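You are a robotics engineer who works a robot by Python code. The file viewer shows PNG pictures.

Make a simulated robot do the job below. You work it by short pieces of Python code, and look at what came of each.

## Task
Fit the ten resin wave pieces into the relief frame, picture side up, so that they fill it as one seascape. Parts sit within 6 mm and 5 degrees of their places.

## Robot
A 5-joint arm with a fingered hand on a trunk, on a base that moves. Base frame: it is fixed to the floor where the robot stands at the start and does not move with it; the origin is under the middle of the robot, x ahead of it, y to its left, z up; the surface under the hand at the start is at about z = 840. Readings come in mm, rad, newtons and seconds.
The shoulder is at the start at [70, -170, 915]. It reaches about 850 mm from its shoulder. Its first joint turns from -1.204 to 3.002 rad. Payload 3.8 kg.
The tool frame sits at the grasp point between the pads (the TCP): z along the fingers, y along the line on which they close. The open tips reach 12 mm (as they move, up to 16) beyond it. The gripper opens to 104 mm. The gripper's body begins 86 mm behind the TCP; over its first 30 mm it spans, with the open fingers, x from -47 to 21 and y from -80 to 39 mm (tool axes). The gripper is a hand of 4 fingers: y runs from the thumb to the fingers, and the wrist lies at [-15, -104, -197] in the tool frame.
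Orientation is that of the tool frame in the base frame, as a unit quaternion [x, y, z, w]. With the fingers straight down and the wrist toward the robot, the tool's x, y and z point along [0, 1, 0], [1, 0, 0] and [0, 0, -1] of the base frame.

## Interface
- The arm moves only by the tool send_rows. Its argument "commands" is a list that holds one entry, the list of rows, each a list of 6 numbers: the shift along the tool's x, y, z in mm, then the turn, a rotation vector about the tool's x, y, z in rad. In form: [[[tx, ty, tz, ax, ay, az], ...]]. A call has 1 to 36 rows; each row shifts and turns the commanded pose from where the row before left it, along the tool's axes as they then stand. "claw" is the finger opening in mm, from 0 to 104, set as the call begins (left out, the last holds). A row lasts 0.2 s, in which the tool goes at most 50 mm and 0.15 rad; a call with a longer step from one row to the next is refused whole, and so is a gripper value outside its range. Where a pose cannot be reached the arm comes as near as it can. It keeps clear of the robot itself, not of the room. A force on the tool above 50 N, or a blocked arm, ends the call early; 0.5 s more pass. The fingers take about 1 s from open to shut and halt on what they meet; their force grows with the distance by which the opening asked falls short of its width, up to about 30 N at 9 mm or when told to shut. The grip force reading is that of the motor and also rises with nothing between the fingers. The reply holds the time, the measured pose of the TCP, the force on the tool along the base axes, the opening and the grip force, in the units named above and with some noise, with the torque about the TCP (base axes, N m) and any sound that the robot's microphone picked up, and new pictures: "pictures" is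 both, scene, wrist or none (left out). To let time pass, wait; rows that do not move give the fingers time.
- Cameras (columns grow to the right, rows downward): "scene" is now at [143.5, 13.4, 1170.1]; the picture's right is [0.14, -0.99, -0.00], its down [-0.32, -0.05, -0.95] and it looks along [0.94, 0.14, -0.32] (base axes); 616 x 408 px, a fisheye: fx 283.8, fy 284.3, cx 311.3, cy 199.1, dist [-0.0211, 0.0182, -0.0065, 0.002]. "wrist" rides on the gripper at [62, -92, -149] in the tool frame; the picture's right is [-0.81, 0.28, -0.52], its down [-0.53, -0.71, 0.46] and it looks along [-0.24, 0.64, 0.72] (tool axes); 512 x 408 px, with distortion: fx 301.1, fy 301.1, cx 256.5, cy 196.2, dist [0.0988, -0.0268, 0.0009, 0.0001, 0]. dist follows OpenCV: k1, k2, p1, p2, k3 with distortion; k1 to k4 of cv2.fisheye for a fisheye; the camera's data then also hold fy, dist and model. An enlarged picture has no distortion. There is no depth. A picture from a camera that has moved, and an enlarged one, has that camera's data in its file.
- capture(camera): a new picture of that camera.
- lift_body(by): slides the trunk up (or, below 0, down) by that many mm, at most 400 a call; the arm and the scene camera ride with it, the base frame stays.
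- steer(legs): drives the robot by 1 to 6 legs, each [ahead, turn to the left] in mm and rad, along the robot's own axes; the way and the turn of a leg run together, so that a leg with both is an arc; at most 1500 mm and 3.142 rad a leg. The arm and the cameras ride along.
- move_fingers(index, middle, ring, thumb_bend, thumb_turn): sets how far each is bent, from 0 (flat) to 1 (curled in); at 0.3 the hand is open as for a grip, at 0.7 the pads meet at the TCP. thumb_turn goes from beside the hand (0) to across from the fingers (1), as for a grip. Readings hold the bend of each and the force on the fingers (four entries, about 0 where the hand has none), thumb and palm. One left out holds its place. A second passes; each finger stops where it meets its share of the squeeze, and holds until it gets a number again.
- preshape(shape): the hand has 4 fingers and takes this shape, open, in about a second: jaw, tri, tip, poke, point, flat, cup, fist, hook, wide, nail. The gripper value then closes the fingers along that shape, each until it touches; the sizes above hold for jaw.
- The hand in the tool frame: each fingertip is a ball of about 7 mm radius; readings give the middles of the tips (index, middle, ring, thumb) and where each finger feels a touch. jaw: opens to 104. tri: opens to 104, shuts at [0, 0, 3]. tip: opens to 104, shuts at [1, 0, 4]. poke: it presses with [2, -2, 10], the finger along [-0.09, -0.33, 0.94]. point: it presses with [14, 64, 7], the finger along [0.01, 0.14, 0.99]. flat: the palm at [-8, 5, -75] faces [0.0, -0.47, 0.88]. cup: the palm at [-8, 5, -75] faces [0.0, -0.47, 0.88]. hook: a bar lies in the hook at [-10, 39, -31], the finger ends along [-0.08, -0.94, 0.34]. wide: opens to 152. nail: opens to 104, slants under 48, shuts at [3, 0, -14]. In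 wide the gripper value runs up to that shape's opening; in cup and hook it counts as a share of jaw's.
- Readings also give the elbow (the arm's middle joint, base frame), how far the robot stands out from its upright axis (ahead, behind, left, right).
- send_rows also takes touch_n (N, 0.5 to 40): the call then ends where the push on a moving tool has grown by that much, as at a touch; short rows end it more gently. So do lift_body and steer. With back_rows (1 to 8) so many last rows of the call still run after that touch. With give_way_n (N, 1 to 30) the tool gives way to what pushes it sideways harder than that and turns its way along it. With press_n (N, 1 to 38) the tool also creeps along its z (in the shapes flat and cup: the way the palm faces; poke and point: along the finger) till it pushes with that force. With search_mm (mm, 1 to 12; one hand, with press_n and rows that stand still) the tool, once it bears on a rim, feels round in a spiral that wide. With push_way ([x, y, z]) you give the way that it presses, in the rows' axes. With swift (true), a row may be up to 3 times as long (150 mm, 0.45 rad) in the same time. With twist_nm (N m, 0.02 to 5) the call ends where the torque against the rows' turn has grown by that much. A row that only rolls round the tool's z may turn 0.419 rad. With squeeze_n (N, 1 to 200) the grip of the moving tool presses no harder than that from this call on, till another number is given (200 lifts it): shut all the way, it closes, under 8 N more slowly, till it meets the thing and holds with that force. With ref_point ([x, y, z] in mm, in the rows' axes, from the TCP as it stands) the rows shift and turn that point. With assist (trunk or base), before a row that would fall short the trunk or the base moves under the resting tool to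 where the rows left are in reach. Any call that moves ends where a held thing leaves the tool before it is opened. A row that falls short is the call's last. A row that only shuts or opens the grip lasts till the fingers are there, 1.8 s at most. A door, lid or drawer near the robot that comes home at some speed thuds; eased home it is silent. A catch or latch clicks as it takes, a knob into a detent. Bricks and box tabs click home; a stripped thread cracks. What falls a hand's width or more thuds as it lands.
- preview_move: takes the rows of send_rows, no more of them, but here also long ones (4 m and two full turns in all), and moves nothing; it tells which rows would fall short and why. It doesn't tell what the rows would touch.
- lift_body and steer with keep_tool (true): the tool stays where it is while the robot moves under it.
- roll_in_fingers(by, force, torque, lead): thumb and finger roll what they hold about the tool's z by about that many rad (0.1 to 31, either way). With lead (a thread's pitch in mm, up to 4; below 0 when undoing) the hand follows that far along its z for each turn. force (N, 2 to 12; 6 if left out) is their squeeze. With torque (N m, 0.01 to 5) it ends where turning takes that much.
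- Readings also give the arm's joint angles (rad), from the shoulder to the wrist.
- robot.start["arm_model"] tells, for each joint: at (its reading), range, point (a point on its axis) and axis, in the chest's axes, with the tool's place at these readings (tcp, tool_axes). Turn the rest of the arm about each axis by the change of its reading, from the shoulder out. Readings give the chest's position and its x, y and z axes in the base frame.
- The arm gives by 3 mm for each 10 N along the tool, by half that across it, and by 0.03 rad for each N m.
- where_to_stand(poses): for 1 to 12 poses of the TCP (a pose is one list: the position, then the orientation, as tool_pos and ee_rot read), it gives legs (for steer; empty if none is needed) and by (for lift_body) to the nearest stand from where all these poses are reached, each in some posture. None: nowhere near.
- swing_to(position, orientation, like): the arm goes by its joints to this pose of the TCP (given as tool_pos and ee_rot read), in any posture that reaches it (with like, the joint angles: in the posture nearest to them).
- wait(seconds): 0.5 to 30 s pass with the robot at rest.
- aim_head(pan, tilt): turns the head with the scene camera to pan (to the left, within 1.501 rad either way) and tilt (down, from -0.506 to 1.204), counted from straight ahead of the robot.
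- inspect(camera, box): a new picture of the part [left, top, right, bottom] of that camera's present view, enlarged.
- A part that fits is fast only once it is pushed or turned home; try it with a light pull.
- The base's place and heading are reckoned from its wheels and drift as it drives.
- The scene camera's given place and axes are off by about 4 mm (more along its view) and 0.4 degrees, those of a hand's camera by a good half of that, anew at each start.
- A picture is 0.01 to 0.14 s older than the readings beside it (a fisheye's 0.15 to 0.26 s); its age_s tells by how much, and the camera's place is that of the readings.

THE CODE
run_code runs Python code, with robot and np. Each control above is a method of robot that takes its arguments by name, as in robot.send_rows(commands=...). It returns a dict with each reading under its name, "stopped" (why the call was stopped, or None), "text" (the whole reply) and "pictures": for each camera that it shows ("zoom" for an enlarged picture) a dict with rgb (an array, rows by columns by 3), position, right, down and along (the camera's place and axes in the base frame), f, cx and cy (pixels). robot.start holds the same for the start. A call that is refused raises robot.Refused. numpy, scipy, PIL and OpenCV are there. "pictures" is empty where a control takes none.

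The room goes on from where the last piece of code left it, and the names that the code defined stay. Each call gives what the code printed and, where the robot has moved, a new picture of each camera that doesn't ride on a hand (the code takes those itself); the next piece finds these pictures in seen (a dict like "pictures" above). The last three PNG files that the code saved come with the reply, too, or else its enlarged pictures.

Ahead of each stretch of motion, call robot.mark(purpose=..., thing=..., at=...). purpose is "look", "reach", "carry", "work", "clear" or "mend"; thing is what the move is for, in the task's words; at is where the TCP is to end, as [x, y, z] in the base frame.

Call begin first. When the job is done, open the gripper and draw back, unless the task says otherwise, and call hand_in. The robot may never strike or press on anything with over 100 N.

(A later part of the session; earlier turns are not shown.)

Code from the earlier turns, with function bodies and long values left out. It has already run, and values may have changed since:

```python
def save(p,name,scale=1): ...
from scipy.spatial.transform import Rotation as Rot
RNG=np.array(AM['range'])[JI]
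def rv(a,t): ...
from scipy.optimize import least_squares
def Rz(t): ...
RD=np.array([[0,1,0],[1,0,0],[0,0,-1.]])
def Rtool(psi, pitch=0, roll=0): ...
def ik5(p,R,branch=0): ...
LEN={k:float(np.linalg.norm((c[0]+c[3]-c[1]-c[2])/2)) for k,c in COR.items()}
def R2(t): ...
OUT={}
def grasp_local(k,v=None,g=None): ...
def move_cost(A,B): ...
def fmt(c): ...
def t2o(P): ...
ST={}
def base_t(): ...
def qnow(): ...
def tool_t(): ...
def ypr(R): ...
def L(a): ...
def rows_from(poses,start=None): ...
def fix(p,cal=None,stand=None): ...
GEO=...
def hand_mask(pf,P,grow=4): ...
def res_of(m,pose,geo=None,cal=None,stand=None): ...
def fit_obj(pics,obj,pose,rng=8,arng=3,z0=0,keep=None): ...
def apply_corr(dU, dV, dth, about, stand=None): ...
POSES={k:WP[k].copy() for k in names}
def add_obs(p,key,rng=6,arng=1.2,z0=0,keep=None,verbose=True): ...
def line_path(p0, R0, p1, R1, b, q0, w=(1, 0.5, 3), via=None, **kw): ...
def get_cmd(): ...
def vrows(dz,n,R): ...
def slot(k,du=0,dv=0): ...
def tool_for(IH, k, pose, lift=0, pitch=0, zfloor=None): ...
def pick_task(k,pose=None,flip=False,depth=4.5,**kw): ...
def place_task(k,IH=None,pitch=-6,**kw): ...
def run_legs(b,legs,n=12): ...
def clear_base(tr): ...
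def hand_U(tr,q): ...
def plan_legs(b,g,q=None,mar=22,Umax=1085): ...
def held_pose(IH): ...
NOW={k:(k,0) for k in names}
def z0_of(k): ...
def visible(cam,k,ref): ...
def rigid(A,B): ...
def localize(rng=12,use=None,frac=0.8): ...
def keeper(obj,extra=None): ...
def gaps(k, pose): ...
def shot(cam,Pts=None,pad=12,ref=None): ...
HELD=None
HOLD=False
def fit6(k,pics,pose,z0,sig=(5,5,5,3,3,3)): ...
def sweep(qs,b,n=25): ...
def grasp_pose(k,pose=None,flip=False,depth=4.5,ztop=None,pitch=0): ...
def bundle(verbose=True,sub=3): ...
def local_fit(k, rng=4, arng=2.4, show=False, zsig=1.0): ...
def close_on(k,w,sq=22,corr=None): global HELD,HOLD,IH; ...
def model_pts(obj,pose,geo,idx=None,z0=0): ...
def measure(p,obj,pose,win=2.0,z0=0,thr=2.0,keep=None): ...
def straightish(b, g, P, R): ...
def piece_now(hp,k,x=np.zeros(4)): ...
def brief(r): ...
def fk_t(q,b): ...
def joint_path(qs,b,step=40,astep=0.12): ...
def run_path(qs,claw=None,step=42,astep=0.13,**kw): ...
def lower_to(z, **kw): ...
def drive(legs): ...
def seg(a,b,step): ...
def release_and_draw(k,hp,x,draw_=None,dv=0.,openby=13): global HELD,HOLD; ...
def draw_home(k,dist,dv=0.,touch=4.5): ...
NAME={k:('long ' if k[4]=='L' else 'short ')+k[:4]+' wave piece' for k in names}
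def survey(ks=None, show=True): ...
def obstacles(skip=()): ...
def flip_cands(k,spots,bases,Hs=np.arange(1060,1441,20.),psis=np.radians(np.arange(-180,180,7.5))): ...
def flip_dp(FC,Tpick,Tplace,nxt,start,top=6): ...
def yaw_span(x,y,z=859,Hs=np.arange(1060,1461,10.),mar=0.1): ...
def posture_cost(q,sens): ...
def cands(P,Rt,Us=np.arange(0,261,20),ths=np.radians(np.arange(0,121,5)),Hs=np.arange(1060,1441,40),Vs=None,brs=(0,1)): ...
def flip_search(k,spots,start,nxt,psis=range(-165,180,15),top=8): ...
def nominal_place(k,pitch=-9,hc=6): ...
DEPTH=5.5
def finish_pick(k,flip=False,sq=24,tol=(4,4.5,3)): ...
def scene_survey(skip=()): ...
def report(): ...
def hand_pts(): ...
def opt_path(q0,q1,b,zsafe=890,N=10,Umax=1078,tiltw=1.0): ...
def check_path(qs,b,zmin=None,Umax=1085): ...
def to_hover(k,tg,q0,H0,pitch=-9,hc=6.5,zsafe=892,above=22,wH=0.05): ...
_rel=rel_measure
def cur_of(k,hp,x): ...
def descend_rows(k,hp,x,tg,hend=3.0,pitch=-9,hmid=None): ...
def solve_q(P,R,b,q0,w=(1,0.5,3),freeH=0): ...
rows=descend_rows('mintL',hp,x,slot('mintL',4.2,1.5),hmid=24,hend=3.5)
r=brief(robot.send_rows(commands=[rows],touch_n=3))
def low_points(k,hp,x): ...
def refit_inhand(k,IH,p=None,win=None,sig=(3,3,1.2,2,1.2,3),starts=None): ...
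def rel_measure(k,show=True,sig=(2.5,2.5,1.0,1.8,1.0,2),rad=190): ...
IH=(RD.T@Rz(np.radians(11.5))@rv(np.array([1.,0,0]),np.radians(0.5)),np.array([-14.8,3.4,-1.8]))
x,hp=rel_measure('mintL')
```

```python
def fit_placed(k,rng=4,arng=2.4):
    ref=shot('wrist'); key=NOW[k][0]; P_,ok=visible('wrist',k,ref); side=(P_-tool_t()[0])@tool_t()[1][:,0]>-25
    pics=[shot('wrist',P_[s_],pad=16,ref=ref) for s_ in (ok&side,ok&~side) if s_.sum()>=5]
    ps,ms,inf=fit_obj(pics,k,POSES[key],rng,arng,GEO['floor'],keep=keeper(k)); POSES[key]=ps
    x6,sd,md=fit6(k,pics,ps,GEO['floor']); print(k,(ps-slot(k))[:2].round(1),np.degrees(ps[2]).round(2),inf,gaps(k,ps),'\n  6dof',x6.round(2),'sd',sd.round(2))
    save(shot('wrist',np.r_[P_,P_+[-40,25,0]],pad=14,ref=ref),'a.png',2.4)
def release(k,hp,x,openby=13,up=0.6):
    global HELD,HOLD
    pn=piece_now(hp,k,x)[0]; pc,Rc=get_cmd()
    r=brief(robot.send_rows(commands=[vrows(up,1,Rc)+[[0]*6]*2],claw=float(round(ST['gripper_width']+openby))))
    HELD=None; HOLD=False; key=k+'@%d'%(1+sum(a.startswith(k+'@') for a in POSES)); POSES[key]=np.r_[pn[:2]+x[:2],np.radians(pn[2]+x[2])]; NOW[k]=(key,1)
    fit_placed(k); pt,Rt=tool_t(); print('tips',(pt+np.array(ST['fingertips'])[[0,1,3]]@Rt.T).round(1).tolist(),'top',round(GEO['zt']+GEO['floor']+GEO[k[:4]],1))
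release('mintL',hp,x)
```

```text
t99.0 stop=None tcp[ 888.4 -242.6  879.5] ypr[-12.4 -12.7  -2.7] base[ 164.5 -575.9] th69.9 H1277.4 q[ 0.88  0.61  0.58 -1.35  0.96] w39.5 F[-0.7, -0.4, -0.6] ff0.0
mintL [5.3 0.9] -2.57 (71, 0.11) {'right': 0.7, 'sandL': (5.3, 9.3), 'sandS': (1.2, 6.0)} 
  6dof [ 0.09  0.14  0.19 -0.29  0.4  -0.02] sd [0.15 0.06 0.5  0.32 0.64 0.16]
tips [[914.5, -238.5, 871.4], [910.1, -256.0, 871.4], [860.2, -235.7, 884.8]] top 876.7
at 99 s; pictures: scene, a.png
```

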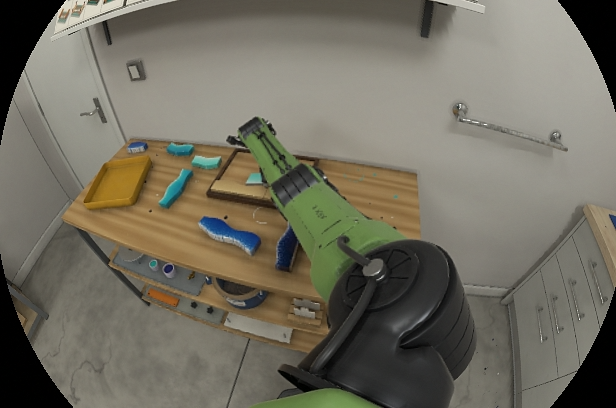

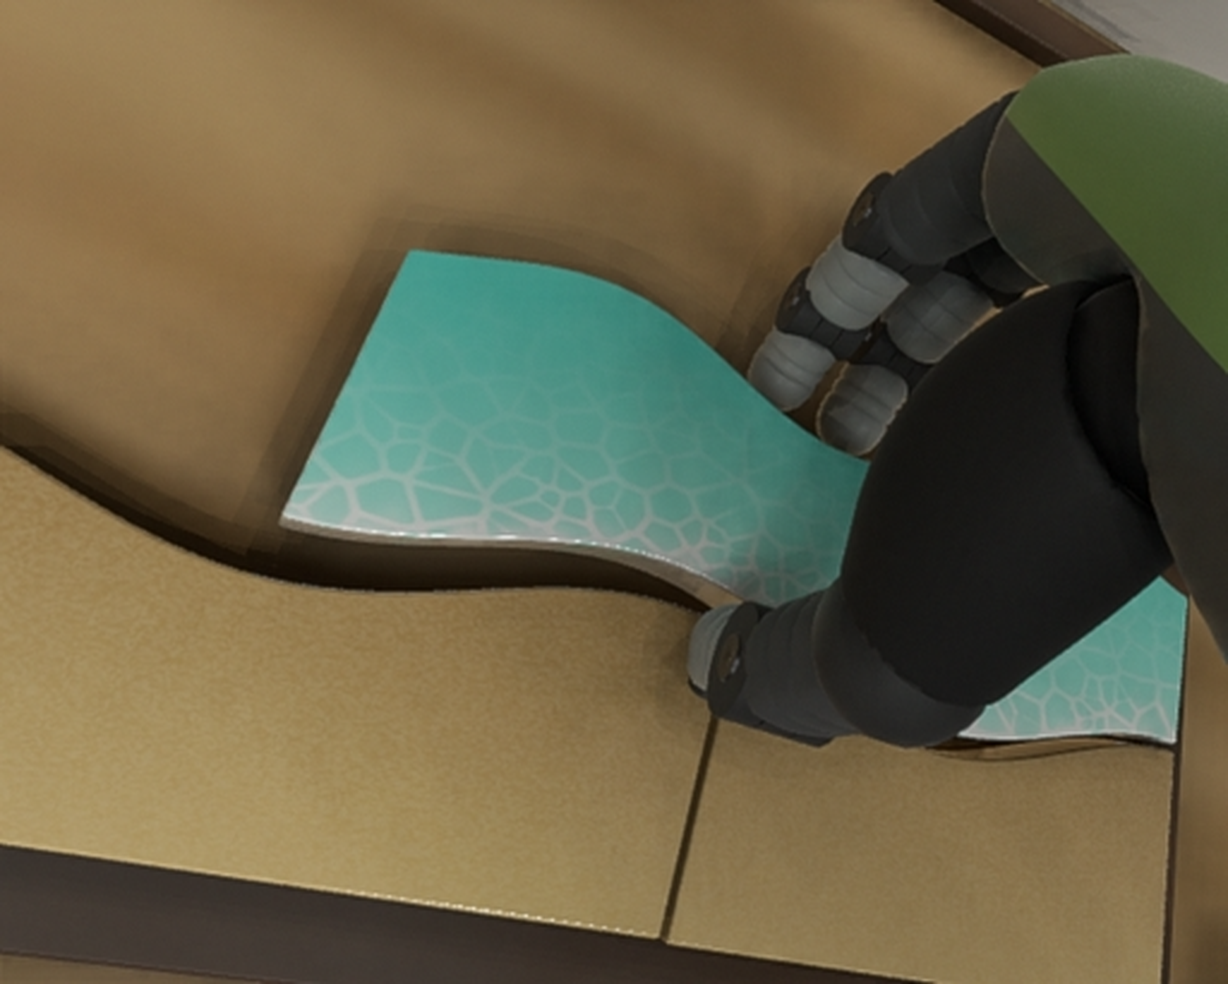

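```python
r=draw_home('mintL',11.5,dv=-0.5)
robot.mark(purpose='clear',thing=NAME['mintL'],at=L(t2o(tool_t()[0]+[0,0,60])))
r=brief(robot.lift_body(by=55))
POSES[NOW['mintL'][0]]=slot('mintL',0.3,0); survey(['mintL'])
Tn=pick_task('tealL')[1]
spots=[np.array([u,v],float) for u in (640,670,700) for v in (-20,10,40,100,160)]
res=flip_search('mintS',spots,np.r_[base_t()[:3],1280,qnow(),0,0],Tn,top=5)
```

```text
t101.4 stop=None tcp[ 881.4 -241.7  889.2] ypr[-12.6 -11.3  -2.9] base[ 164.5 -575.8] th69.9 H1277.4 q[ 0.82  0.61  0.72 -1.43  0.99] w39.4 F[-0.1, 0.5, -0.7] ff0.0
t102.7 stop=None tcp[ 881.7 -242.7  942. ] ypr[-12.6 -11.2  -3. ] base[ 165.  -575.1] th69.9 H1333.6 q[ 0.82  0.61  0.72 -1.42  0.99] w39.4 F[-0.5, -0.2, 0.3] ff0.1
wrist 6 mintL@2 [-0.3 -1. ] -0.03 (70, 0.12)
sandL [0.2 0. ] 0.1 {'near': 0.1, 'left': 0.7, 'sandS': 1.0, 'mintL': (0.3, 0.7)}
sandS [-0.3  0. ] 0.1 {'near': -0.4, 'right': 0.7, 'sandL': 1.0, 'mintL': (0.7, 1.2)}
mintL [0.7 0. ] -0.1 {'right': 0.5, 'sandL': (0.3, 0.7), 'sandS': (0.8, 1.2)}
tot 20.7 spot [670. -20.] psi 105
      U220 V-301 th70 H1300 q[ 0.64  0.6   0.8  -1.07  0.85] cost0.0 sens-0.06
      U220 V-300 th90 H1360 q[-0.98  1.34  1.7   0.03  1.13] cost1.4 sens0.71
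      U220 V-435 th90 H1400 q[ 0.58  0.42  0.66 -1.84  2.54] cost1.4 sens-0.07
      U220 V-433 th70 H1420 q[ 0.6   0.5   0.65 -1.03  1.  ] cost0.4 sens-0.08
tot 21.4 spot [670.  10.] psi 120
      U220 V-315 th70 H1260 q[ 0.68  0.61  0.87 -1.18  0.83] cost0.0 sens-0.05
      U220 V-371 th90 H1280 q[-0.95  1.73  1.64  0.24  1.3 ] cost2.1 sens-1.08
      U220 V-341 th90 H1440 q[ 0.25  0.44  1.04 -1.82  2.39] cost0.7 sens-0.07
      U220 V-393 th65 H1420 q[ 0.53  0.46  0.79 -1.08  0.96] cost0.0 sens-0.06
tot 21.5 spot [670.  10.] psi -90
      U220 V-263 th65 H1300 q[ 0.6   0.56  0.91 -1.11  0.81] cost0.0 sens-0.05
      U180 V-342 th80 H1400 q[ 0.66  0.38  0.55 -1.83  2.64] cost2.1 sens-0.08
      U180 V-229 th90 H1400 q[-0.93  1.14  1.57  0.    1.14] cost0.3 sens0.31
      U180 V-234 th45 H1420 q[ 0.58  0.35  0.79 -1.    0.66] cost0.0 sens-0.05
tot 21.6 spot [670. -20.] psi -75
      U220 V-301 th70 H1300 q[ 0.64  0.6   0.8  -1.07  0.85] cost0.0 sens-0.06
      U180 V-424 th90 H1400 q[ 0.63  0.48  0.52 -1.74  2.47] cost1.6 sens-0.13
      U180 V-321 th100 H1400 q[-0.95  1.16  1.37  0.26  1.09] cost0.6 sens0.38
      U180 V-311 th55 H1420 q[ 0.62  0.42  0.68 -0.98  0.79] cost0.2 sens-0.06
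tot 21.7 spot [700.  10.] psi -105
      U220 V-301 th70 H1300 q[ 0.64  0.6   0.8  -1.07  0.85] cost0.0 sens-0.06
      U220 V-303 th70 H1400 q[ 0.72  0.25  0.51 -1.87  2.82] cost4.1 sens-0.06
      U220 V-249 th90 H1400 q[-0.86  1.07  1.68 -0.28  1.28] cost0.0 sens0.18
      U180 V-311 th55 H1420 q[ 0.62  0.42  0.68 -0.98  0.79] cost0.2 sens-0.06
at 103 s; pictures: scene, a.png
```

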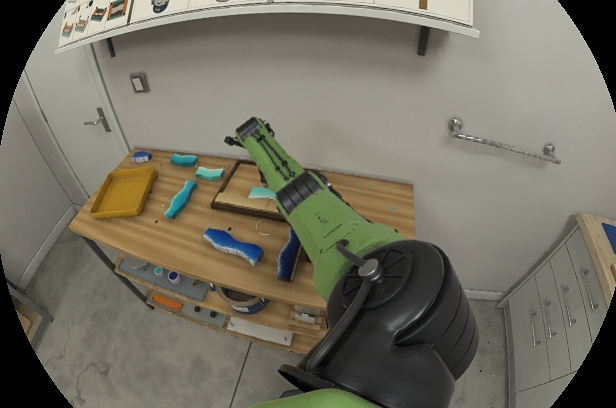

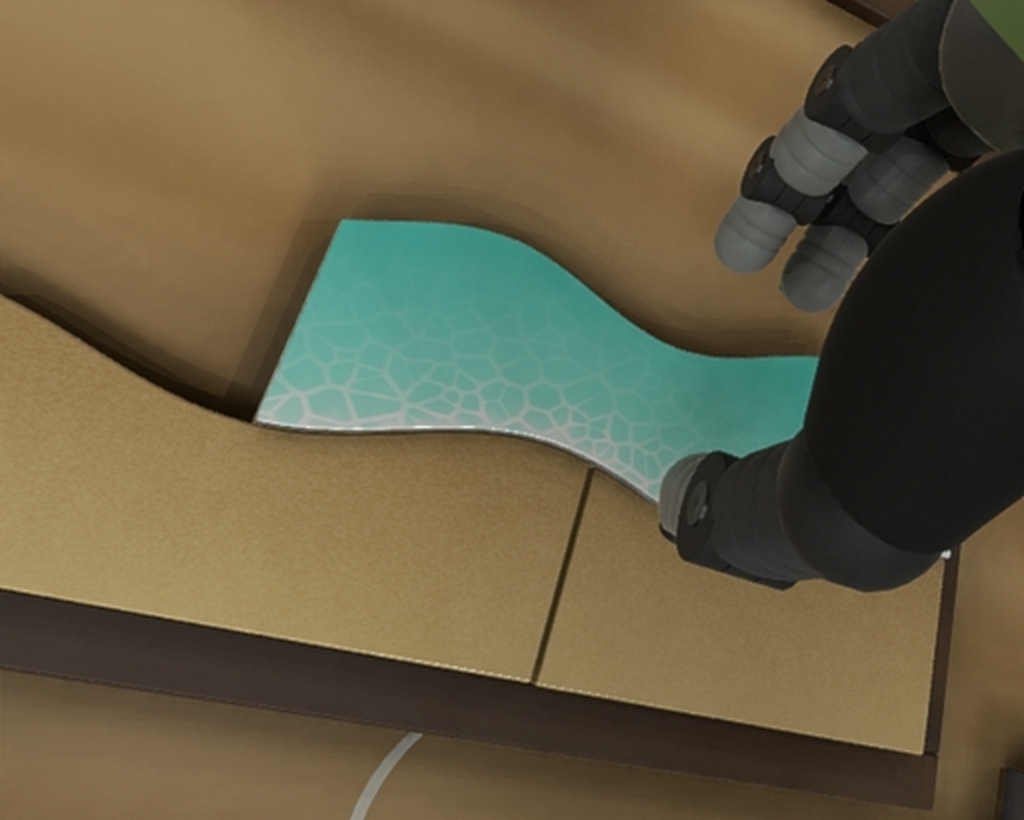

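```python
def preview_q(qs):
    pc,Rc=get_cmd(); b=base_t(); qs=np.array([solve_q(pc,Rc,b,qnow(),w=(1,1,1))[0]]+list(qs)); rows=rows_from(joint_path(qs,b,step=48,astep=0.145),(pc,Rc))
    return len(rows),robot.preview_move(commands=[rows[:36]])['text'].split('\n')[0]
sol=res[0]; print(preview_q([sol[4][4:9]])); print(preview_q([sol[5][4:9]]))
P,R,w=grasp_pose('mintS',flip=True,depth=DEPTH); g=sol[3]; b=base_t()
legs=plan_legs(b,g,qnow()); print(legs)
best=None
for ph in np.radians(np.arange(-10,25,1.)):
    gg=g.copy(); gg[2]=b[2]+ph; o=straightish(b,gg,P,R)
    if o and o[0]<0.01: print(o[1],o[2].round(2))
```

```text
(18, 'every row is in reach')
(12, 'every row is in reach')
[[0.0, 0.1522], [279.8, 0.0], [0.0, -0.1514]]
[[329.3, -0.0524]] [ 285.97 -268.56    1.17 1300.      0.39    0.56    1.27   -1.31    0.95]
[[315.7, -0.0349]] [ 278.43 -280.17    1.19 1300.      0.42    0.57    1.21   -1.28    0.95]
[[292.1, 0.0]] [ 265.19 -300.39    1.22 1300.      0.49    0.58    1.08   -1.23    0.94]
[[292.5, 0.0]] [ 265.32 -300.03    1.22 1300.      0.48    0.58    1.09   -1.23    0.94]
[[292.9, 0.0]] [ 265.44 -299.7     1.22 1300.      0.48    0.58    1.09   -1.23    0.94]
[[271.2, 0.0349]] [ 253.55 -318.48    1.26 1300.      0.54    0.6     0.96   -1.18    0.93]
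[[263.5, 0.0524]] [ 248.86 -325.01    1.27 1300.      0.56    0.61    0.92   -1.15    0.93]
[[253.8, 0.0698]] [ 243.67 -333.54    1.29 1300.      0.6     0.62    0.85   -1.12    0.93]
[[246.1, 0.0873]] [ 239.22 -340.25    1.31 1300.      0.62    0.63    0.79   -1.09    0.92]
[[238.4, 0.1047]] [ 234.89 -347.05    1.33 1300.      0.65    0.64    0.73   -1.06    0.92]
[[232.6, 0.1222]] [ 231.25 -352.01    1.34 1300.      0.67    0.66    0.68   -1.04    0.92]
[[226.8, 0.1396]] [ 227.69 -357.05    1.36 1300.      0.7     0.67    0.62   -1.01    0.91]
[[221.0, 0.1571]] [ 224.22 -362.15    1.38 1300.      0.73    0.68    0.56   -0.97    0.9 ]
[[219.2, 0.1745]] [ 221.88 -363.46    1.4  1300.      0.72    0.7     0.54   -0.96    0.91]
at 103 s; pictures: scene
```

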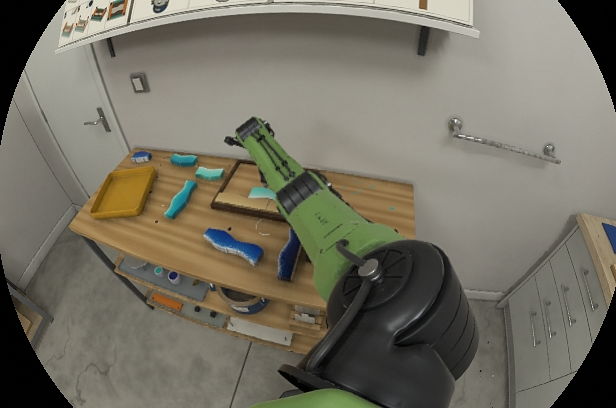

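```python
def same_stand_flip(k,bb,Us=np.arange(640,781,10.),Vs=None,Hs=np.arange(1200,1436,10.)):
    z=GEO['zt']+GEO[k[:4]]-2.3; ob=obstacles([k]); out=[]; Vs=bb[1]+np.arange(200,520,10.) if Vs is None else Vs
    U_,V_,H_=np.meshgrid(Us,Vs,Hs,indexing='ij'); p=np.concatenate([np.stack([U_-bb[0],V_-bb[1]],-1)@R2(bb[2]),(z-H_)[...,None]],-1)
    def sol(ps_):
        best=np.full(U_.shape[:2],1e9); Q=np.zeros(U_.shape[:2]+(6,))
        for br in (0,1):
            q,e,ok=ik5(p,Rtool(ps_-bb[2]),br); ok&=(np.minimum(q-RNG[:,0],RNG[:,1]-q).min(-1)>0.1)&(q[...,2]>0.48)&(q[...,1]<1.9)
            c=np.where(ok[...,:-1]&ok[...,1:]&(e[...,:-1]*e[...,1:]<=0)&(np.abs(e[...,:-1]-e[...,1:])<0.4),posture_cost(q[...,:-1,:],0.),1e9)
            j=c.argmin(-1); cm=c.min(-1); I,J=np.indices(cm.shape); m=cm<best; best[m]=cm[m]; Q[m]=np.concatenate([(Hs[j]+5)[...,None],q[I,J,j]],-1)[m]
        return best,Q
    for pd in np.arange(-130,-30,5):
        pa=np.radians(pd); c1,Q1=sol(pa); c2,Q2=sol(pa+np.pi)
        for i,j in zip(*np.where(c1+c2<1e8)):
            sp=np.array([Us[i],Vs[j]]); d=(ob-sp)@R2(pa)
            clear=min(np.maximum(np.abs(d[:,0])-30,np.abs(d[:,1])-LEN[k]/2-8).min(),np.maximum(np.abs(d[:,0])-52,np.abs(d[:,1])-20).min())
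            if clear>10: out.append((c1[i,j]+c2[i,j],sp,pd,Q1[i,j],Q2[i,j],clear))
    return sorted(out,key=lambda a:a[0])
for H in (1240,1280,1320):
    for ph in np.radians([7,9,11,13,15]):
        gg=g.copy(); gg[2]=b[2]+ph; gg[3]=H; gg[:2]=[220,-360]; o=straightish(b,gg,P,R)
        if not o or o[0]>0.01 or o[2][6]<0.5: continue
        f=same_stand_flip('mintS',o[2][:3])
        print(H,o[1],o[2].round(2)[[0,1,6]],len(f),f and (round(f[0][0],1),f[0][1],f[0][2],f[0][3].round(2),f[0][4].round(2),round(f[0][5])))
```

```text
1240 [[213.6, 0.1222]] [ 225.85 -370.22    0.76] 0 []
1240 [[201.7, 0.1571]] [ 219.06 -380.71    0.66] 0 []
1240 [[191.8, 0.192]] [ 213.14 -389.52    0.55] 0 []
1280 [[225.6, 0.1222]] [ 229.26 -358.72    0.71] 0 []
1280 [[213.7, 0.1571]] [ 222.27 -369.16    0.6 ] 0 []
1320 [[241.6, 0.1222]] [ 233.81 -343.4     0.66] 0 []
1320 [[229.7, 0.1571]] [ 226.55 -353.76    0.52] 3 (np.float64(3.2), array([720.        , -13.76418897]), np.int64(-90), array([1405.  ,    0.63,    0.37,    0.62,   -1.86,    2.63]), array([1245.  ,   -0.82,    1.79,    1.84,   -0.14,    1.65]), 15)
at 103 s; pictures: none, as the robot has not moved
```

```python
legs=[[229.7,0.1571]]; tr=run_legs(base_t(),legs); print(clear_base(tr),hand_U(tr,qnow()))
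robot.mark(purpose='reach',thing=NAME['mintS'],at=L(t2o(P)))
r=drive(legs); pics=localize(use=['tealS','blueS','tealL','blueL','navyL','navyS','mintS']); print(base_t(),clear_base([base_t()]))
P,R,w=grasp_pose('mintS',flip=True,depth=DEPTH)
def plan_pick(P,R,q0,H0,wH=0.03,w=(1,1,0.5)):
    q,p,R_,H,e=solve_q(P,R,np.r_[base_t()[:3],H0],q0,w=w,freeH=wH); print('pick q',q.round(2),'H',round(H,1),'left-over',e.round(2)); return q,H
qg,Hg=plan_pick(P,R,g[4:9],1300); save(shot('scene'),'a.png')
```

```text
24.847871657813812 950.5952943387346
t105.1 stop=None tcp[885.6  92.  944.1] ypr[ -3.8 -11.1  -2.9] base[ 226.9 -347.2] th78.9 H1333.6 q[ 0.82  0.61  0.72 -1.43  0.99] w39.4 F[0.2, 0.1, 0.1] ff0.1
expected [ 226.6 -353.8] 79.0 settled by [1.  2.4]
  blueS [4.2 4. ] -0.22 (99, 0.17)
corr [4.2 3.9] -0.22
[ 225.85919335 -354.22240362    1.38059836 1333.6       ] 25.588793037389905
pick q [ 0.69  0.68  0.55 -0.95  0.93] H 1314.1 left-over [-0.14 -0.07 -0.33]
at 105 s; pictures: scene, a.png
```

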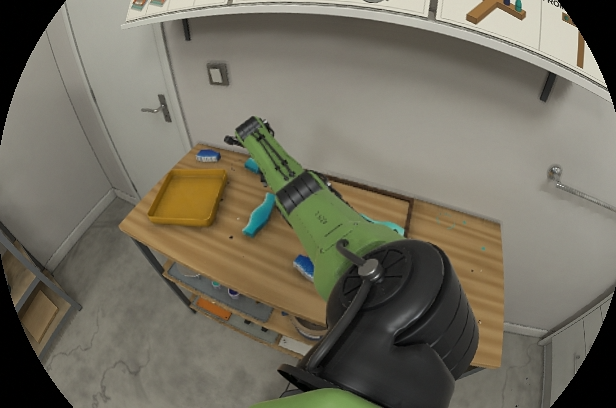

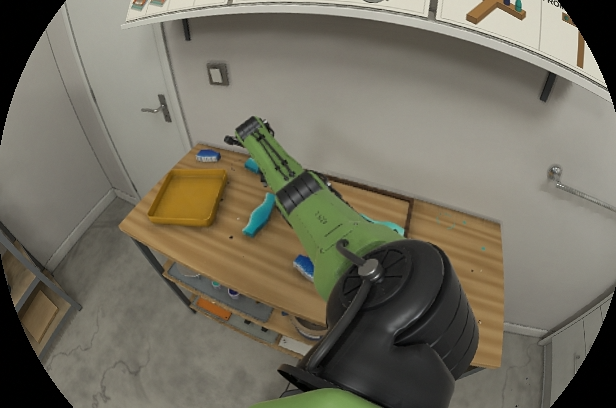

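```python
def localize_wrist(rng=7,minn=45,use=None):
    ref=shot('wrist'); A=[];B=[];pics=[]
    for k in NOW:
        if use and k not in use: continue
        P_,ok=visible('wrist',k,ref); p0=POSES[NOW[k][0]]
        if ok.sum()<minn or np.linalg.norm(p0[:2]-tool_t()[0][:2])>330: continue
        p=shot('wrist',P_[ok],pad=18,ref=ref); ps,ms,inf=fit_obj([p],k,p0,rng,1.2,z0_of(k),keep=keeper(k)); print(' ',k,(ps-p0)[:2].round(1),np.degrees(ps-p0)[2].round(2),inf)
        if inf[1]<0.25 and inf[0]>minn*0.7: pics.append((p,k)); o=OUT[k][::15]; A.append(o@R2(p0[2]).T+p0[:2]); B.append(o@R2(ps[2]).T+ps[:2])
    d,th,a=rigid(np.concatenate(A),np.concatenate(B)); print('corr',d.round(1),np.degrees(th).round(2)); apply_corr(d[0],d[1],th,a)
    for p,k in pics: add_obs(p,NOW[k][0],rng=0,z0=z0_of(k),keep=keeper(k),verbose=False)
localize_wrist(); bundle(False); print(base_t())
ps,ztop=local_fit('mintS',show=True); P,R,w=grasp_pose('mintS',ps,True,ztop=ztop,depth=DEPTH)
qg,Hg=plan_pick(P,R,qg,1320); print(solve_q(P,R,base_t(),qg,w=(1,1,0.5)))
```

```text
tealL [ 0.1 -3.3] 0.13 (97, 0.06)
  tealS [ 0.  -3.2] 0.22 (123, 0.12)
  sandL [ 0.7 -3.4] -0.08 (39, 0.0)
corr [ 0.3 -3.3] 0.09
[ 224.84076274 -350.57348689    1.37853169 1333.6       ]
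mintS seen at [ 0.5 -0.8] 0.18 dz -0.02 n 36 med 0.04
pick q [ 0.7   0.68  0.51 -0.9   0.92] H 1323.9 left-over [-0.03 -0.01 -0.08]
(array([ 0.72584006,  0.67024533,  0.42873057, -0.83278211,  0.89676607]), array([955.7215218 ,  40.9754967 , 859.17447088]), array([[-0.11050621,  0.99387142, -0.00282566],
       [ 0.99385139,  0.11052287,  0.00664183],
       [ 0.00691342, -0.00207432, -0.99997395]]), np.float64(1333.6), array([0.39512663, 0.12210721, 0.94274174]))
at 105 s; pictures: a.png
```

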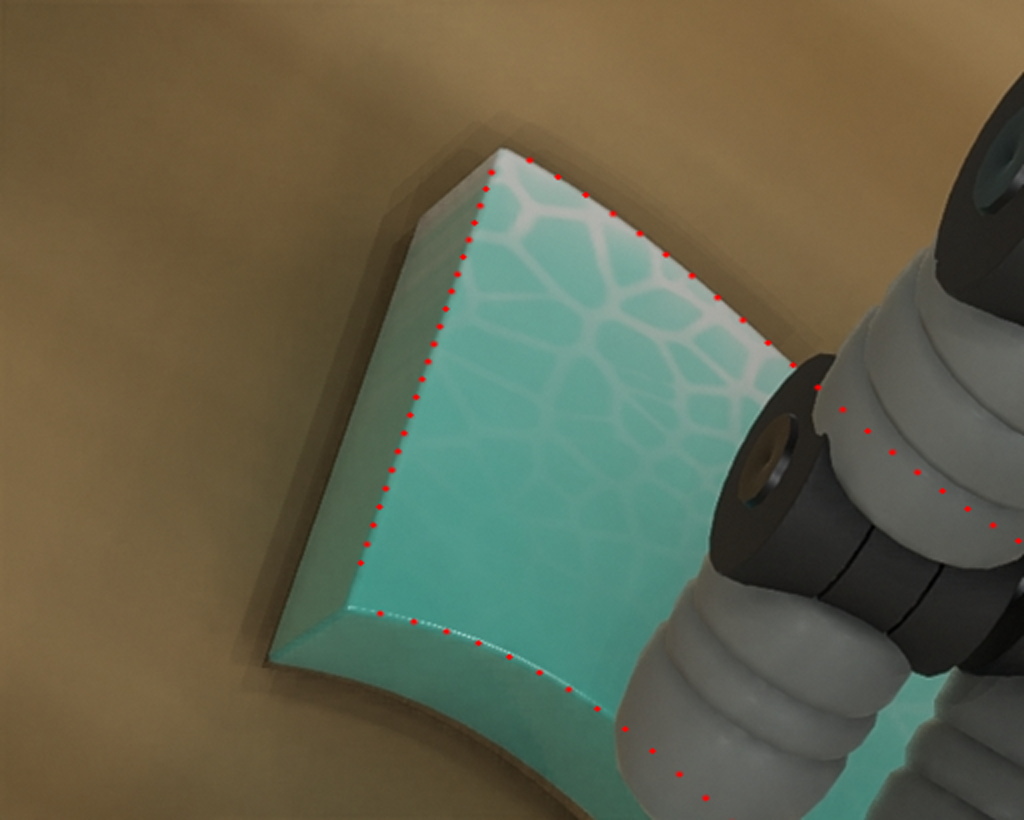

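```python
def curve_to(P,R,zvia,claw=None,w=(1,1,0.5),step=20,**kw):
    pc,Rc=get_cmd(); b=base_t(); d=tool_t()[0]-pc; d=np.clip(d,-1,1)*0.5
    poses,qe=line_path(pc,Rc,P-d,R,b,qnow(),w=w,step=step,via=np.r_[P[:2]-d[:2],zvia]); rows=rows_from(poses,(pc,Rc))
    pv=robot.preview_move(commands=[rows])
    if 'would fall short' in pv: print(pv['text']); raise RuntimeError('preview')
    if claw is not None: kw['claw']=claw
    r=brief(robot.send_rows(commands=[rows],**kw))
    if r['short']: raise RuntimeError('did not arrive')
    return r
def grip_here(k,flip=False,sq=28):
    ps,ztop=local_fit(k); P,R,w=grasp_pose(k,ps,flip,ztop=ztop,depth=DEPTH); pt,Rt=tool_t(); print('left',(P-pt).round(1)); corr=None
    if abs(P[2]-pt[2])>4 or np.abs(P-pt)[:2].max()>6: raise RuntimeError('off')
    if abs(P[2]-pt[2])>1.3: corr=vrows(P[2]-pt[2],1,Rt)
    return close_on(k,w,sq,corr)
r=curve_to(P,R,940,claw=float(round(w+14)))
r=grip_here('mintS',True)
```

```text
t107.3 stop=None tcp[955.4  41.9 859.6] ypr[ 6.5 -0.2  0.4] base[ 225.4 -350.3] th79.0 H1334.3 q[ 0.72  0.67  0.44 -0.84  0.9 ] w56.8 F[-0.3, -0.1, 0.0] ff0.2
mintS seen at [-1.  -0.3] 0.31 dz -1.1 n 55 med 0.04
left [-0.7 -0.8 -0. ]
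t109.0 stop=None tcp[955.4  42.  859.6] ypr[ 6.3 -0.2  0.4] base[ 225.5 -350.1] th79.0 H1334.3 q[ 0.72  0.67  0.44 -0.84  0.9 ] w34.7 F[-1.3, -0.7, 0.5] ff27.9
[12.9, 12.8, 0.1, 0.0, 26.1, 0.0] [[10.0, 22.5, 4.4], [-7.5, 22.7, 3.9], None, [-0.7, -22.7, 2.9]]
mintS seen at [-0.7 -0.1] 1.95 dz -1.45 n 54 med 0.05
in hand [ 7.4  5.5 -1.8] -178.2
at 109 s; pictures: scene, a.png
```

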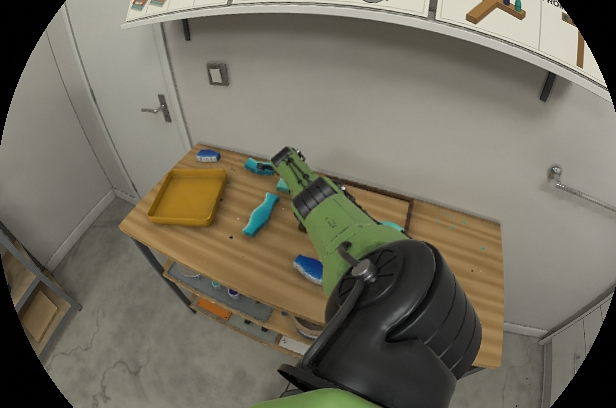

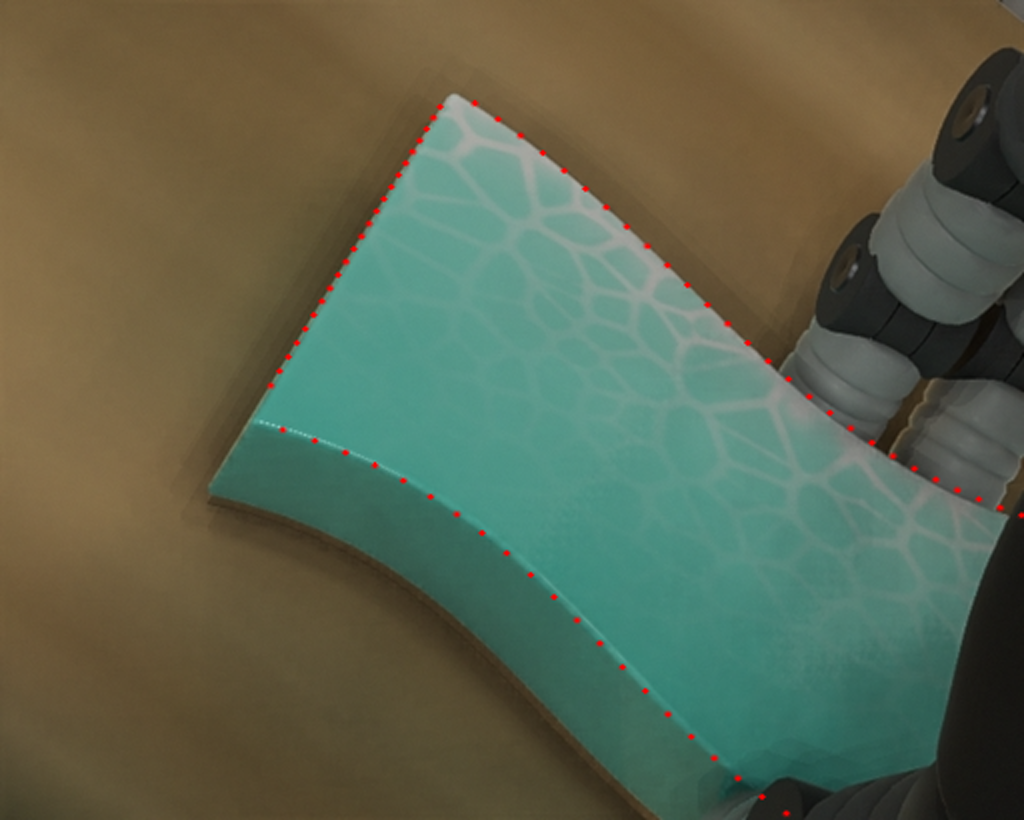

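```python
f=same_stand_flip('mintS',base_t()[:3],Us=np.arange(680,761,5.),Vs=np.arange(-45,30,5.))
for a in f[:8]: print(round(a[0],1),a[1],a[2],a[3].round(2),a[4].round(2),round(a[5]))
```

```text
2.7 [705. -15.] -90 [1425.      0.6     0.35    0.59   -1.82    2.66] [1255.     -0.89    1.83    1.88   -0.19    1.68] 14
2.9 [715. -15.] -90 [1415.      0.61    0.37    0.61   -1.84    2.64] [1255.     -0.88    1.82    1.85   -0.15    1.67] 14
3.1 [720. -10.] -90 [1405.      0.63    0.38    0.61   -1.86    2.63] [1245.     -0.82    1.79    1.84   -0.13    1.65] 15
3.1 [705. -10.] -90 [1415.      0.6     0.35    0.63   -1.86    2.66] [1245.     -0.83    1.81    1.89   -0.18    1.66] 19
3.2 [725. -15.] -90 [1405.      0.62    0.39    0.62   -1.86    2.62] [1255.     -0.88    1.81    1.81   -0.12    1.66] 10
3.3 [710. -15.] -90 [1415.      0.59    0.36    0.65   -1.86    2.65] [1255.     -0.88    1.82    1.86   -0.17    1.67] 14
3.3 [690. -15.] -90 [1425.      0.56    0.33    0.69   -1.87    2.68] [1245.     -0.81    1.77    1.95   -0.24    1.63] 14
3.5 [715. -10.] -90 [1405.      0.61    0.37    0.65   -1.88    2.64] [1245.     -0.82    1.79    1.86   -0.15    1.65] 19
at 109 s; pictures: none, as the robot has not moved
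```

```python
def lift_via(dz=32):
    pt,Rt=tool_t(); return solve_q(pt+[0,0,dz],Rt,base_t(),qnow(),w=(1,1,1))[0]
def set_down_plan(k,spot,psib,qa0,Ha0):
    c,g_,w=grasp_local(k); yaw=psib-g_; pose=np.r_[spot-R2(yaw)@c,yaw]
    Pa,Ra=tool_for(IH,k,pose,1.0,0,zfloor=GEO['zt']); qa,p,R_,Ha,e=solve_q(Pa,Ra,np.r_[base_t()[:3],Ha0],qa0,w=(1,1,1),freeH=0.004); print('set-down q',qa.round(2),round(Ha,1),e.round(2),Pa.round(1))
    return pose,Pa,qa,Ha
a=f[7]; zpick=tool_t()[0][2]
pose,Pa,qa,Ha=set_down_plan('mintS',np.array([715,-11.]),np.radians(-90),a[4][1:],a[4][0])
b=base_t(); q1=lift_via(48); qs=np.r_[[qnow()],opt_path(q1,qa,b,zsafe=888)]
check_path(qs[1:],b,882); print(sweep(qs,b,13).round())
robot.mark(purpose='carry',thing=NAME['mintS'],at=L(t2o(Pa)))
```

```text
set-down q [-0.9   1.86  1.84 -0.16  1.72] 1250.9 [-0.  0.  0.] [714.2 -10.9 860.7]
path: lowest 885, farthest 1018, tilt 25
[[ 955.   44.  861.  832. 1015. 1058. 1154.    6.   -0.    1.]
 [ 952.   41.  897.  864. 1011. 1095. 1148.    4.   -0.   -2.]
 [ 961.   42.  910.  879. 1017. 1096. 1132.    7.    6.   -0.]
 [ 963.   37.  913.  875. 1020. 1083. 1118.   12.   12.    2.]
 [ 957.   31.  919.  876. 1025. 1074. 1113.   17.   18.    4.]
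 [ 944.   23.  926.  881. 1023. 1069. 1119.   24.   22.    4.]
 [ 924.   15.  933.  889. 1014. 1070. 1137.   32.   24.    4.]
 [ 899.    7.  941.  899.  998. 1077. 1167.   41.   24.    3.]
 [ 869.    1.  947.  908.  975. 1088. 1205.   51.   23.    1.]
 [ 835.   -3.  951.  914.  945. 1103. 1250.   61.   19.   -1.]
 [ 798.   -5.  952.  915.  909. 1118. 1295.   71.   14.   -1.]
 [ 757.   -7.  949.  916.  867. 1132. 1337.   80.    7.   -1.]
 [ 714.  -11.  944.  915.  819. 1142. 1371.   89.   -0.    0.]]
at 109 s; pictures: none, as the robot has not moved
```

```python
r=run_path(qs)
IH,pz=refit_inhand('mintS',IH,starts=[(0,0),(1.5,0),(-1.5,0),(0,1.5),(0,-1.5)])
hp=held_pose(IH); low=(np.c_[OUT['mintS'],np.full(120,-GEO['mint'])]@hp[0].T+hp[1])[:,2]; print('underside',low.min().round(1),low.max().round(1),hp[1].round(1))
r=brief(robot.lift_body(by=float(round(GEO['zt']+0.8-low.min(),1))))
def put_free(k,openby=16):
    global HELD,HOLD
    hp=held_pose(IH); r=brief(robot.send_rows(commands=[[[0]*6]*3],claw=float(round(ST['gripper_width']+openby))))
    key=k+'@%d'%(1+sum(a.startswith(k+'@') for a in POSES)); POSES[key]=np.r_[hp[1][:2],np.arctan2(hp[0][1,0],hp[0][0,0])]; NOW[k]=(key,0); HELD=None; HOLD=False
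    ps,zt_=local_fit(k,show=True); POSES[key]=ps
if r['ft_force'][2]<8: put_free('mintS',openby=23)
```

```text
t113.1 stop=None tcp[713.7 -10.7 945.8] ypr[89.4  0.1  0.3] base[ 225.4 -350.1] th79.0 H1334.8 q[-0.9   1.86  1.85 -0.16  1.72] w34.5 F[0.0, -0.2, -0.2] ff28.1
in hand change [-0.21  0.87  0.03  1.16 -0.3  -2.25] sd [0.75 0.1  0.99 0.8  0.64 0.33] score 52 [(54, 0.06)]
underside 923.4 925.8 [707.   -5.6 946. ]
t114.6 stop=None tcp[713.1  -9.3 861.9] ypr[89.3  0.   0.3] base[ 225.5 -352.1] th79.0 H1251.6 q[-0.9   1.86  1.84 -0.16  1.73] w34.5 F[0.6, -0.2, -0.8] ff28.2
t116.2 stop=None tcp[714.3 -10.1 862.4] ypr[89.3 -0.1  0.3] base[ 225.8 -352.3] th79.0 H1251.6 q[-0.9   1.86  1.84 -0.16  1.72] w58.6 F[-0.4, 0.5, -1.0] ff0.0
mintS seen at [ 0.1 -0.5] 0.09 dz -0.88 n 56 med 0.05
at 116 s; pictures: scene, a.png
```

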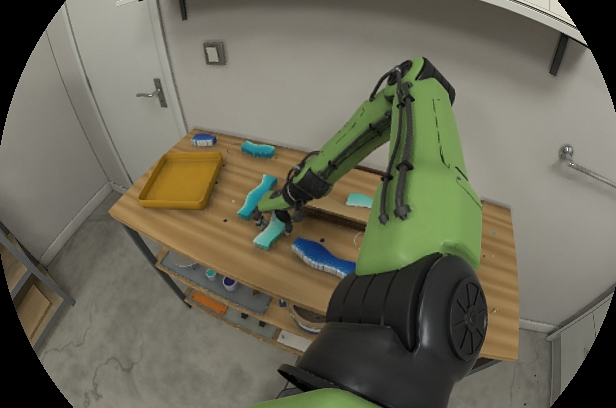

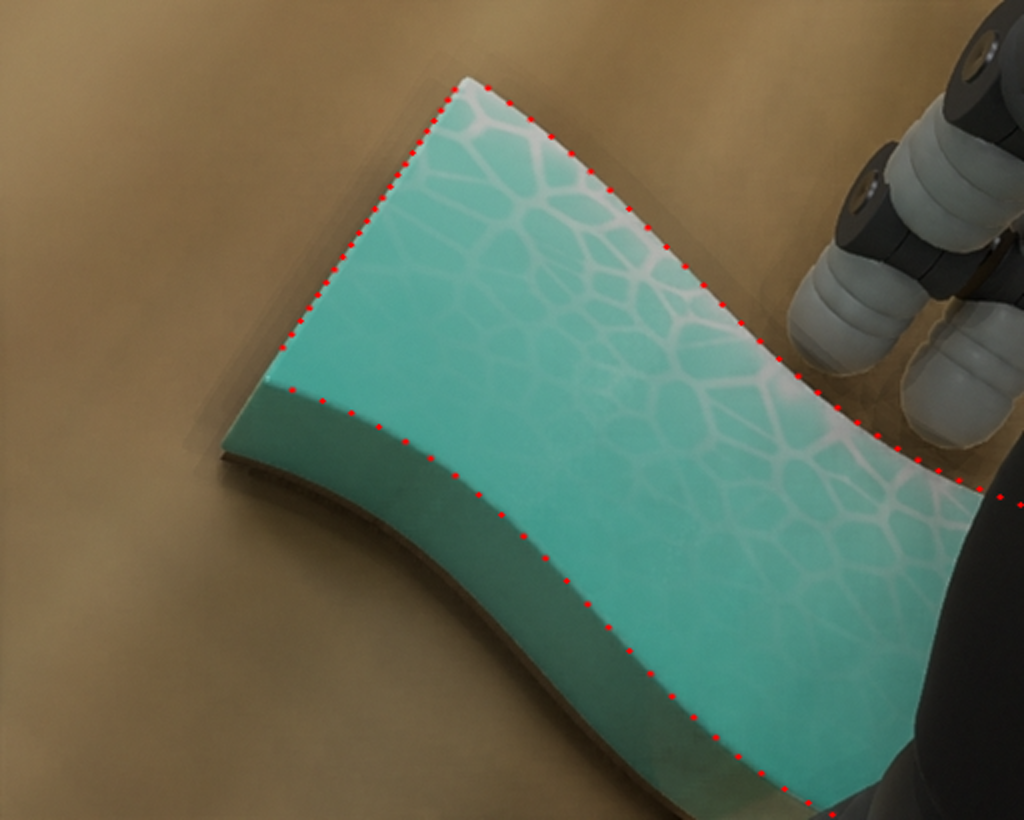

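```python
P,R,w=grasp_pose('mintS',depth=DEPTH); qg,Hg=plan_pick(P,R,a[3][1:],a[3][0],wH=0.05)
b=base_t(); b2=np.r_[b[:3],Hg+45]; qs=opt_path(qnow(),qg,b2,zsafe=885); check_path(qs,b2,880)
print(np.array([np.r_[fk_t(q,b2)[0],fk_t(q,b2)[2][2],fk_t(q,b2)[2][3],ypr(fk_t(q,b2)[1])] for q in qs]).round()); print(len(joint_path(qs,b2,42,0.13)))
```

```text
pick q [ 0.67  0.36  0.5  -1.8   2.67] H 1408.7 left-over [ 0.05 -0.12  0.13]
path: lowest 884, farthest 896, tilt 29
[[ 714.  -12. 1065.  743. -285. 1491.  729. -116. 1262.   89.   -0.    0.]
 [ 751.  -21. 1058.  744. -350. 1443.  737. -151. 1239.   70.    7.    5.]
 [ 783.  -30. 1045.  730. -397. 1386.  735. -171. 1212.   50.   11.   12.]
 [ 809.  -36. 1027.  704. -420. 1326.  729. -174. 1184.   30.   11.   19.]
 [ 828.  -39. 1004.  675. -417. 1271.  721. -160. 1159.   11.    8.   26.]
 [ 839.  -36.  977.  647. -393. 1226.  716. -131. 1138.   -7.    2.   29.]
 [ 841.  -31.  949.  624. -354. 1195.  714.  -94. 1122.  -23.   -4.   29.]
 [ 834.  -23.  925.  606. -306. 1179.  715.  -52. 1113.  -39.  -10.   25.]
 [ 817.  -16.  907.  593. -256. 1176.  718.   -9. 1107.  -55.  -12.   19.]
 [ 792.  -10.  897.  583. -207. 1184.  718.   31. 1104.  -69.  -12.   12.]
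 [ 757.   -8.  896.  575. -162. 1201.  714.   66. 1103.  -82.   -7.    5.]
 [ 715.  -10.  904.  566. -122. 1224.  703.   95. 1101.  -92.    0.    0.]]
28
at 116 s; pictures: none, as the robot has not moved
```

```python
robot.mark(purpose='reach',thing=NAME['mintS'],at=L(t2o(P)))
r=brief(robot.lift_body(by=float(round(Hg+45-base_t()[3],1))))
qg,Hg=plan_pick(P,R,qg,Hg,wH=0.05); qs[-1]=qg
r=run_path(qs)
r=finish_pick('mintS',sq=28)
```

```text
t119.1 stop=None tcp[ 714.   -11.4 1063.2] ypr[89.3  0.   0.3] base[ 226.1 -351.2] th79.0 H1454.0 q[-0.9   1.86  1.84 -0.16  1.72] w58.6 F[-0.3, -0.3, 0.2] ff0.1
pick q [ 0.67  0.36  0.49 -1.79  2.67] H 1411.5 left-over [ 0.03 -0.08  0.09]
t125.3 stop=None tcp[713.8 -10.  901.7] ypr[-91.9   0.1  -0. ] base[ 224.9 -351.2] th79.0 H1454.5 q[ 0.67  0.36  0.5  -1.79  2.67] w58.6 F[-0.6, 0.0, 0.0] ff0.0
mintS seen at [-0.5 -0.5] -0.15 dz 0.33 n 70 med 0.05
offset along 1.1 across 0.6 yaw -0.3 down 43.0 tilt [0.  0.1]
t126.4 stop=None tcp[714.8  -9.  859.5] ypr[-91.9   0.1   0.1] base[ 225.  -351.1] th79.0 H1410.4 q[ 0.66  0.36  0.51 -1.8   2.66] w58.6 F[0.8, -0.7, 0.3] ff0.0
mintS seen at [-0.9 -0.9] -0.27 dz 0.88 n 61 med 0.05
left [ 0.6 -0.9  0. ]
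t128.0 stop=None tcp[713.1  -9.5 858.1] ypr[-91.9   0.2   0.1] base[ 225.3 -350.8] th79.0 H1410.4 q[ 0.66  0.36  0.51 -1.8   2.67] w32.9 F[-0.3, -0.9, 0.3] ff27.6
[14.1, 12.6, 0.0, 0.1, 26.8, 0.1] [[9.6, 22.3, 3.4], [-7.6, 19.8, 4.9], None, [-0.1, -22.3, 2.5]]
mintS seen at [0.6 1.5] 0.27 dz 0.29 n 59 med 0.05
in hand [-6.9 -6.  -3.2] 1.1
at 128 s; pictures: scene, a.png
```

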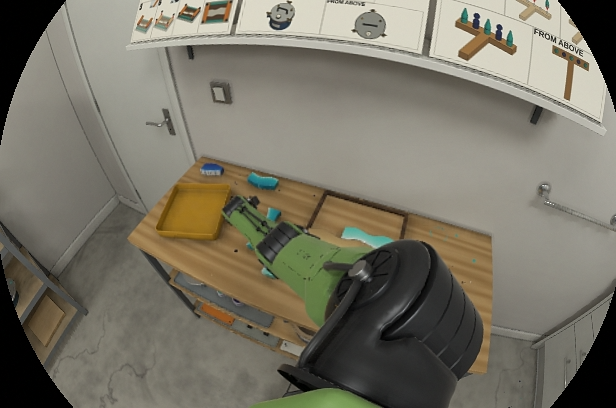

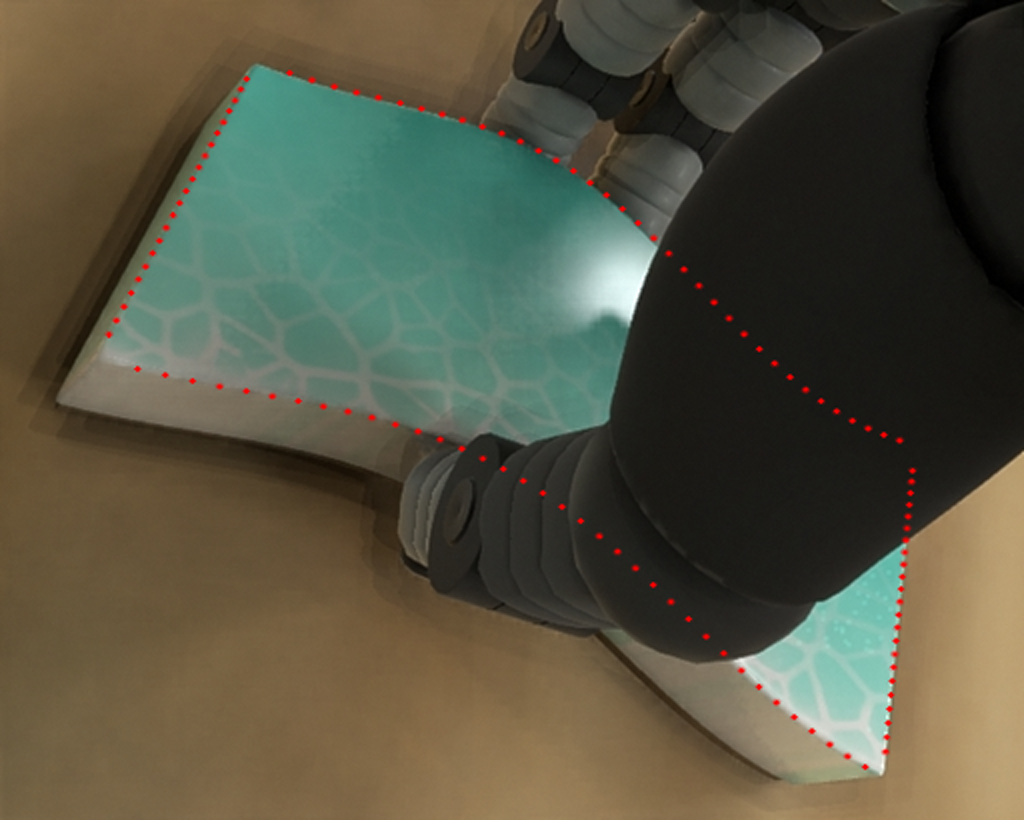

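```python
tg=slot('mintS',3.5,0); Pt,Rt_=tool_for(IH,'mintS',tg,6.5,-9)
robot.mark(purpose='carry',thing=NAME['mintS'],at=L(t2o(Pt)))
r=brief(robot.lift_body(by=60))
IH,pz=refit_inhand('mintS',IH,starts=[(0,0),(1.5,0),(-1.5,0),(0,1.5),(0,-1.5)]); Pt,Rt_=tool_for(IH,'mintS',tg,6.5,-9)
def one_leg_cands(b,P,R,Hs=np.arange(1100,1431,20.),ds=np.arange(-900,901,6.),phs=np.radians(np.arange(-45,45.1,1.5)),mar=24):
    D,PH=np.meshgrid(ds,phs,indexing='ij'); ch=D*np.sinc(PH/2/np.pi); X=b[0]+ch*np.cos(b[2]+PH/2); Y=b[1]+ch*np.sin(b[2]+PH/2); TH=b[2]+PH; out=[]
    for j,ph in enumerate(phs):
        th=b[2]+ph; xy=np.stack([P[0]-X[:,j],P[1]-Y[:,j]],-1)@R2(th); p=np.concatenate([np.repeat(xy[:,None],len(Hs),1),np.tile((P[2]-Hs)[None,:,None],(len(ds),1,1))],-1); Rr=Rz(-th)@R
        for br in (0,1):
            q,e,ok=ik5(p,Rr,br); ok&=(np.minimum(q-RNG[:,0],RNG[:,1]-q).min(-1)>0.1)&(q[...,2]>0.48)&(q[...,1]<1.9)
            for i,h in zip(*np.where(ok[:-1]&ok[1:]&(e[:-1]*e[1:]<=0)&(np.abs(e[:-1]-e[1:])<0.3))):
                d=ds[i]+6*e[i,h]/(e[i,h]-e[i+1,h]); tr=run_legs(b,[[d,ph]],n=4)
                if clear_base(tr[1:])>=mar: out.append(np.r_[tr[-1],Hs[h],q[i,h],posture_cost(q[i,h],0.)+np.clip(0.7-q[i,h,2],0,None)*8,0,d,ph])
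    return np.array(out).reshape(-1,13)
def choose(P,R,H0,nexts,top=4,**kw):
    b=base_t(); st=np.r_[b[:3],H0,qnow(),0,0]; cut=lambda C,n: C[np.argsort(C[:,9])[:n]]
    C1=one_leg_cands(b,P,R); C2=cut(cands(P,R,**kw),1500); C2=np.c_[C2,np.full((len(C2),2),np.nan)]
    c1=np.abs(C1[:,11])/200+np.abs(C1[:,12])*3+np.abs(C1[:,3]-H0)/100+np.abs(C1[:,4:9]-qnow()).max(1)+C1[:,9]; c2=move_cost(st[None],C2)[0]+C2[:,9]+1.2
    C=np.r_[C1,C2]; c=np.r_[c1,c2]; i=np.argsort(c)[:2500]; C,c=C[i],c[i]
    tail=np.zeros(len(C))
    if nexts:
        Ns=[cut(n,900) for n in nexts]; t=Ns[-1][:,9]
        for A,B in zip(Ns[-2::-1],Ns[:0:-1]): t=(move_cost(A,B)+t).min(1)+A[:,9]
        tail=(move_cost(C,Ns[0])+t).min(1)
    o=np.argsort(c+tail)[:top]
    for i in o: print(f'{c[i]:.1f}+{tail[i]:.1f}',fmt(C[i]),C[i,11:].round(3))
    g=C[o[0]]; legs=plan_legs(b,g,qnow()) if np.isnan(g[11]) else [[float(round(g[11],1)),float(round(g[12],4))]]
    tr=run_legs(b,legs); print('legs',legs,'base clear',round(clear_base(tr)),'hand U',round(hand_U(tr,qnow()))); return g,legs
g,legs=choose(Pt,Rt_,1400,[pick_task('tealL')[1],place_task('tealL',pitch=-9)[1]])
```

```text
t129.3 stop=None tcp[714.   -9.2 918.4] ypr[-91.9   0.2   0.1] base[ 225.9 -350.6] th79.0 H1469.5 q[ 0.66  0.36  0.52 -1.8   2.67] w32.9 F[0.0, -0.1, -1.4] ff27.1
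in hand change [ 0.1   0.18 -0.4   0.18  0.34  0.64] sd [0.23 0.13 0.33 0.58 0.62 0.21] score 53 [(42, 0.05), (17, 0.03)]
2.7+10.8 U211 V-398 th65 H1400 q[ 0.6   0.48  0.72 -1.07  0.94] cost0.0 sens0.00 [-49.888  -0.236]
2.8+10.7 U218 V-375 th64 H1420 q[ 0.54  0.47  0.75 -1.04  0.95] cost0.0 sens0.00 [-26.25   -0.262]
2.9+10.6 U214 V-387 th65 H1420 q[ 0.57  0.48  0.68 -1.02  0.96] cost0.1 sens0.00 [-38.767  -0.236]
2.7+10.9 U214 V-386 th64 H1400 q[ 0.57  0.47  0.78 -1.1   0.94] cost0.0 sens0.00 [-37.33   -0.262]
legs [[-49.9, -0.2356]] base clear 25 hand U 876
at 129 s; pictures: scene, 549_zoom.png, 550_zoom.png
```

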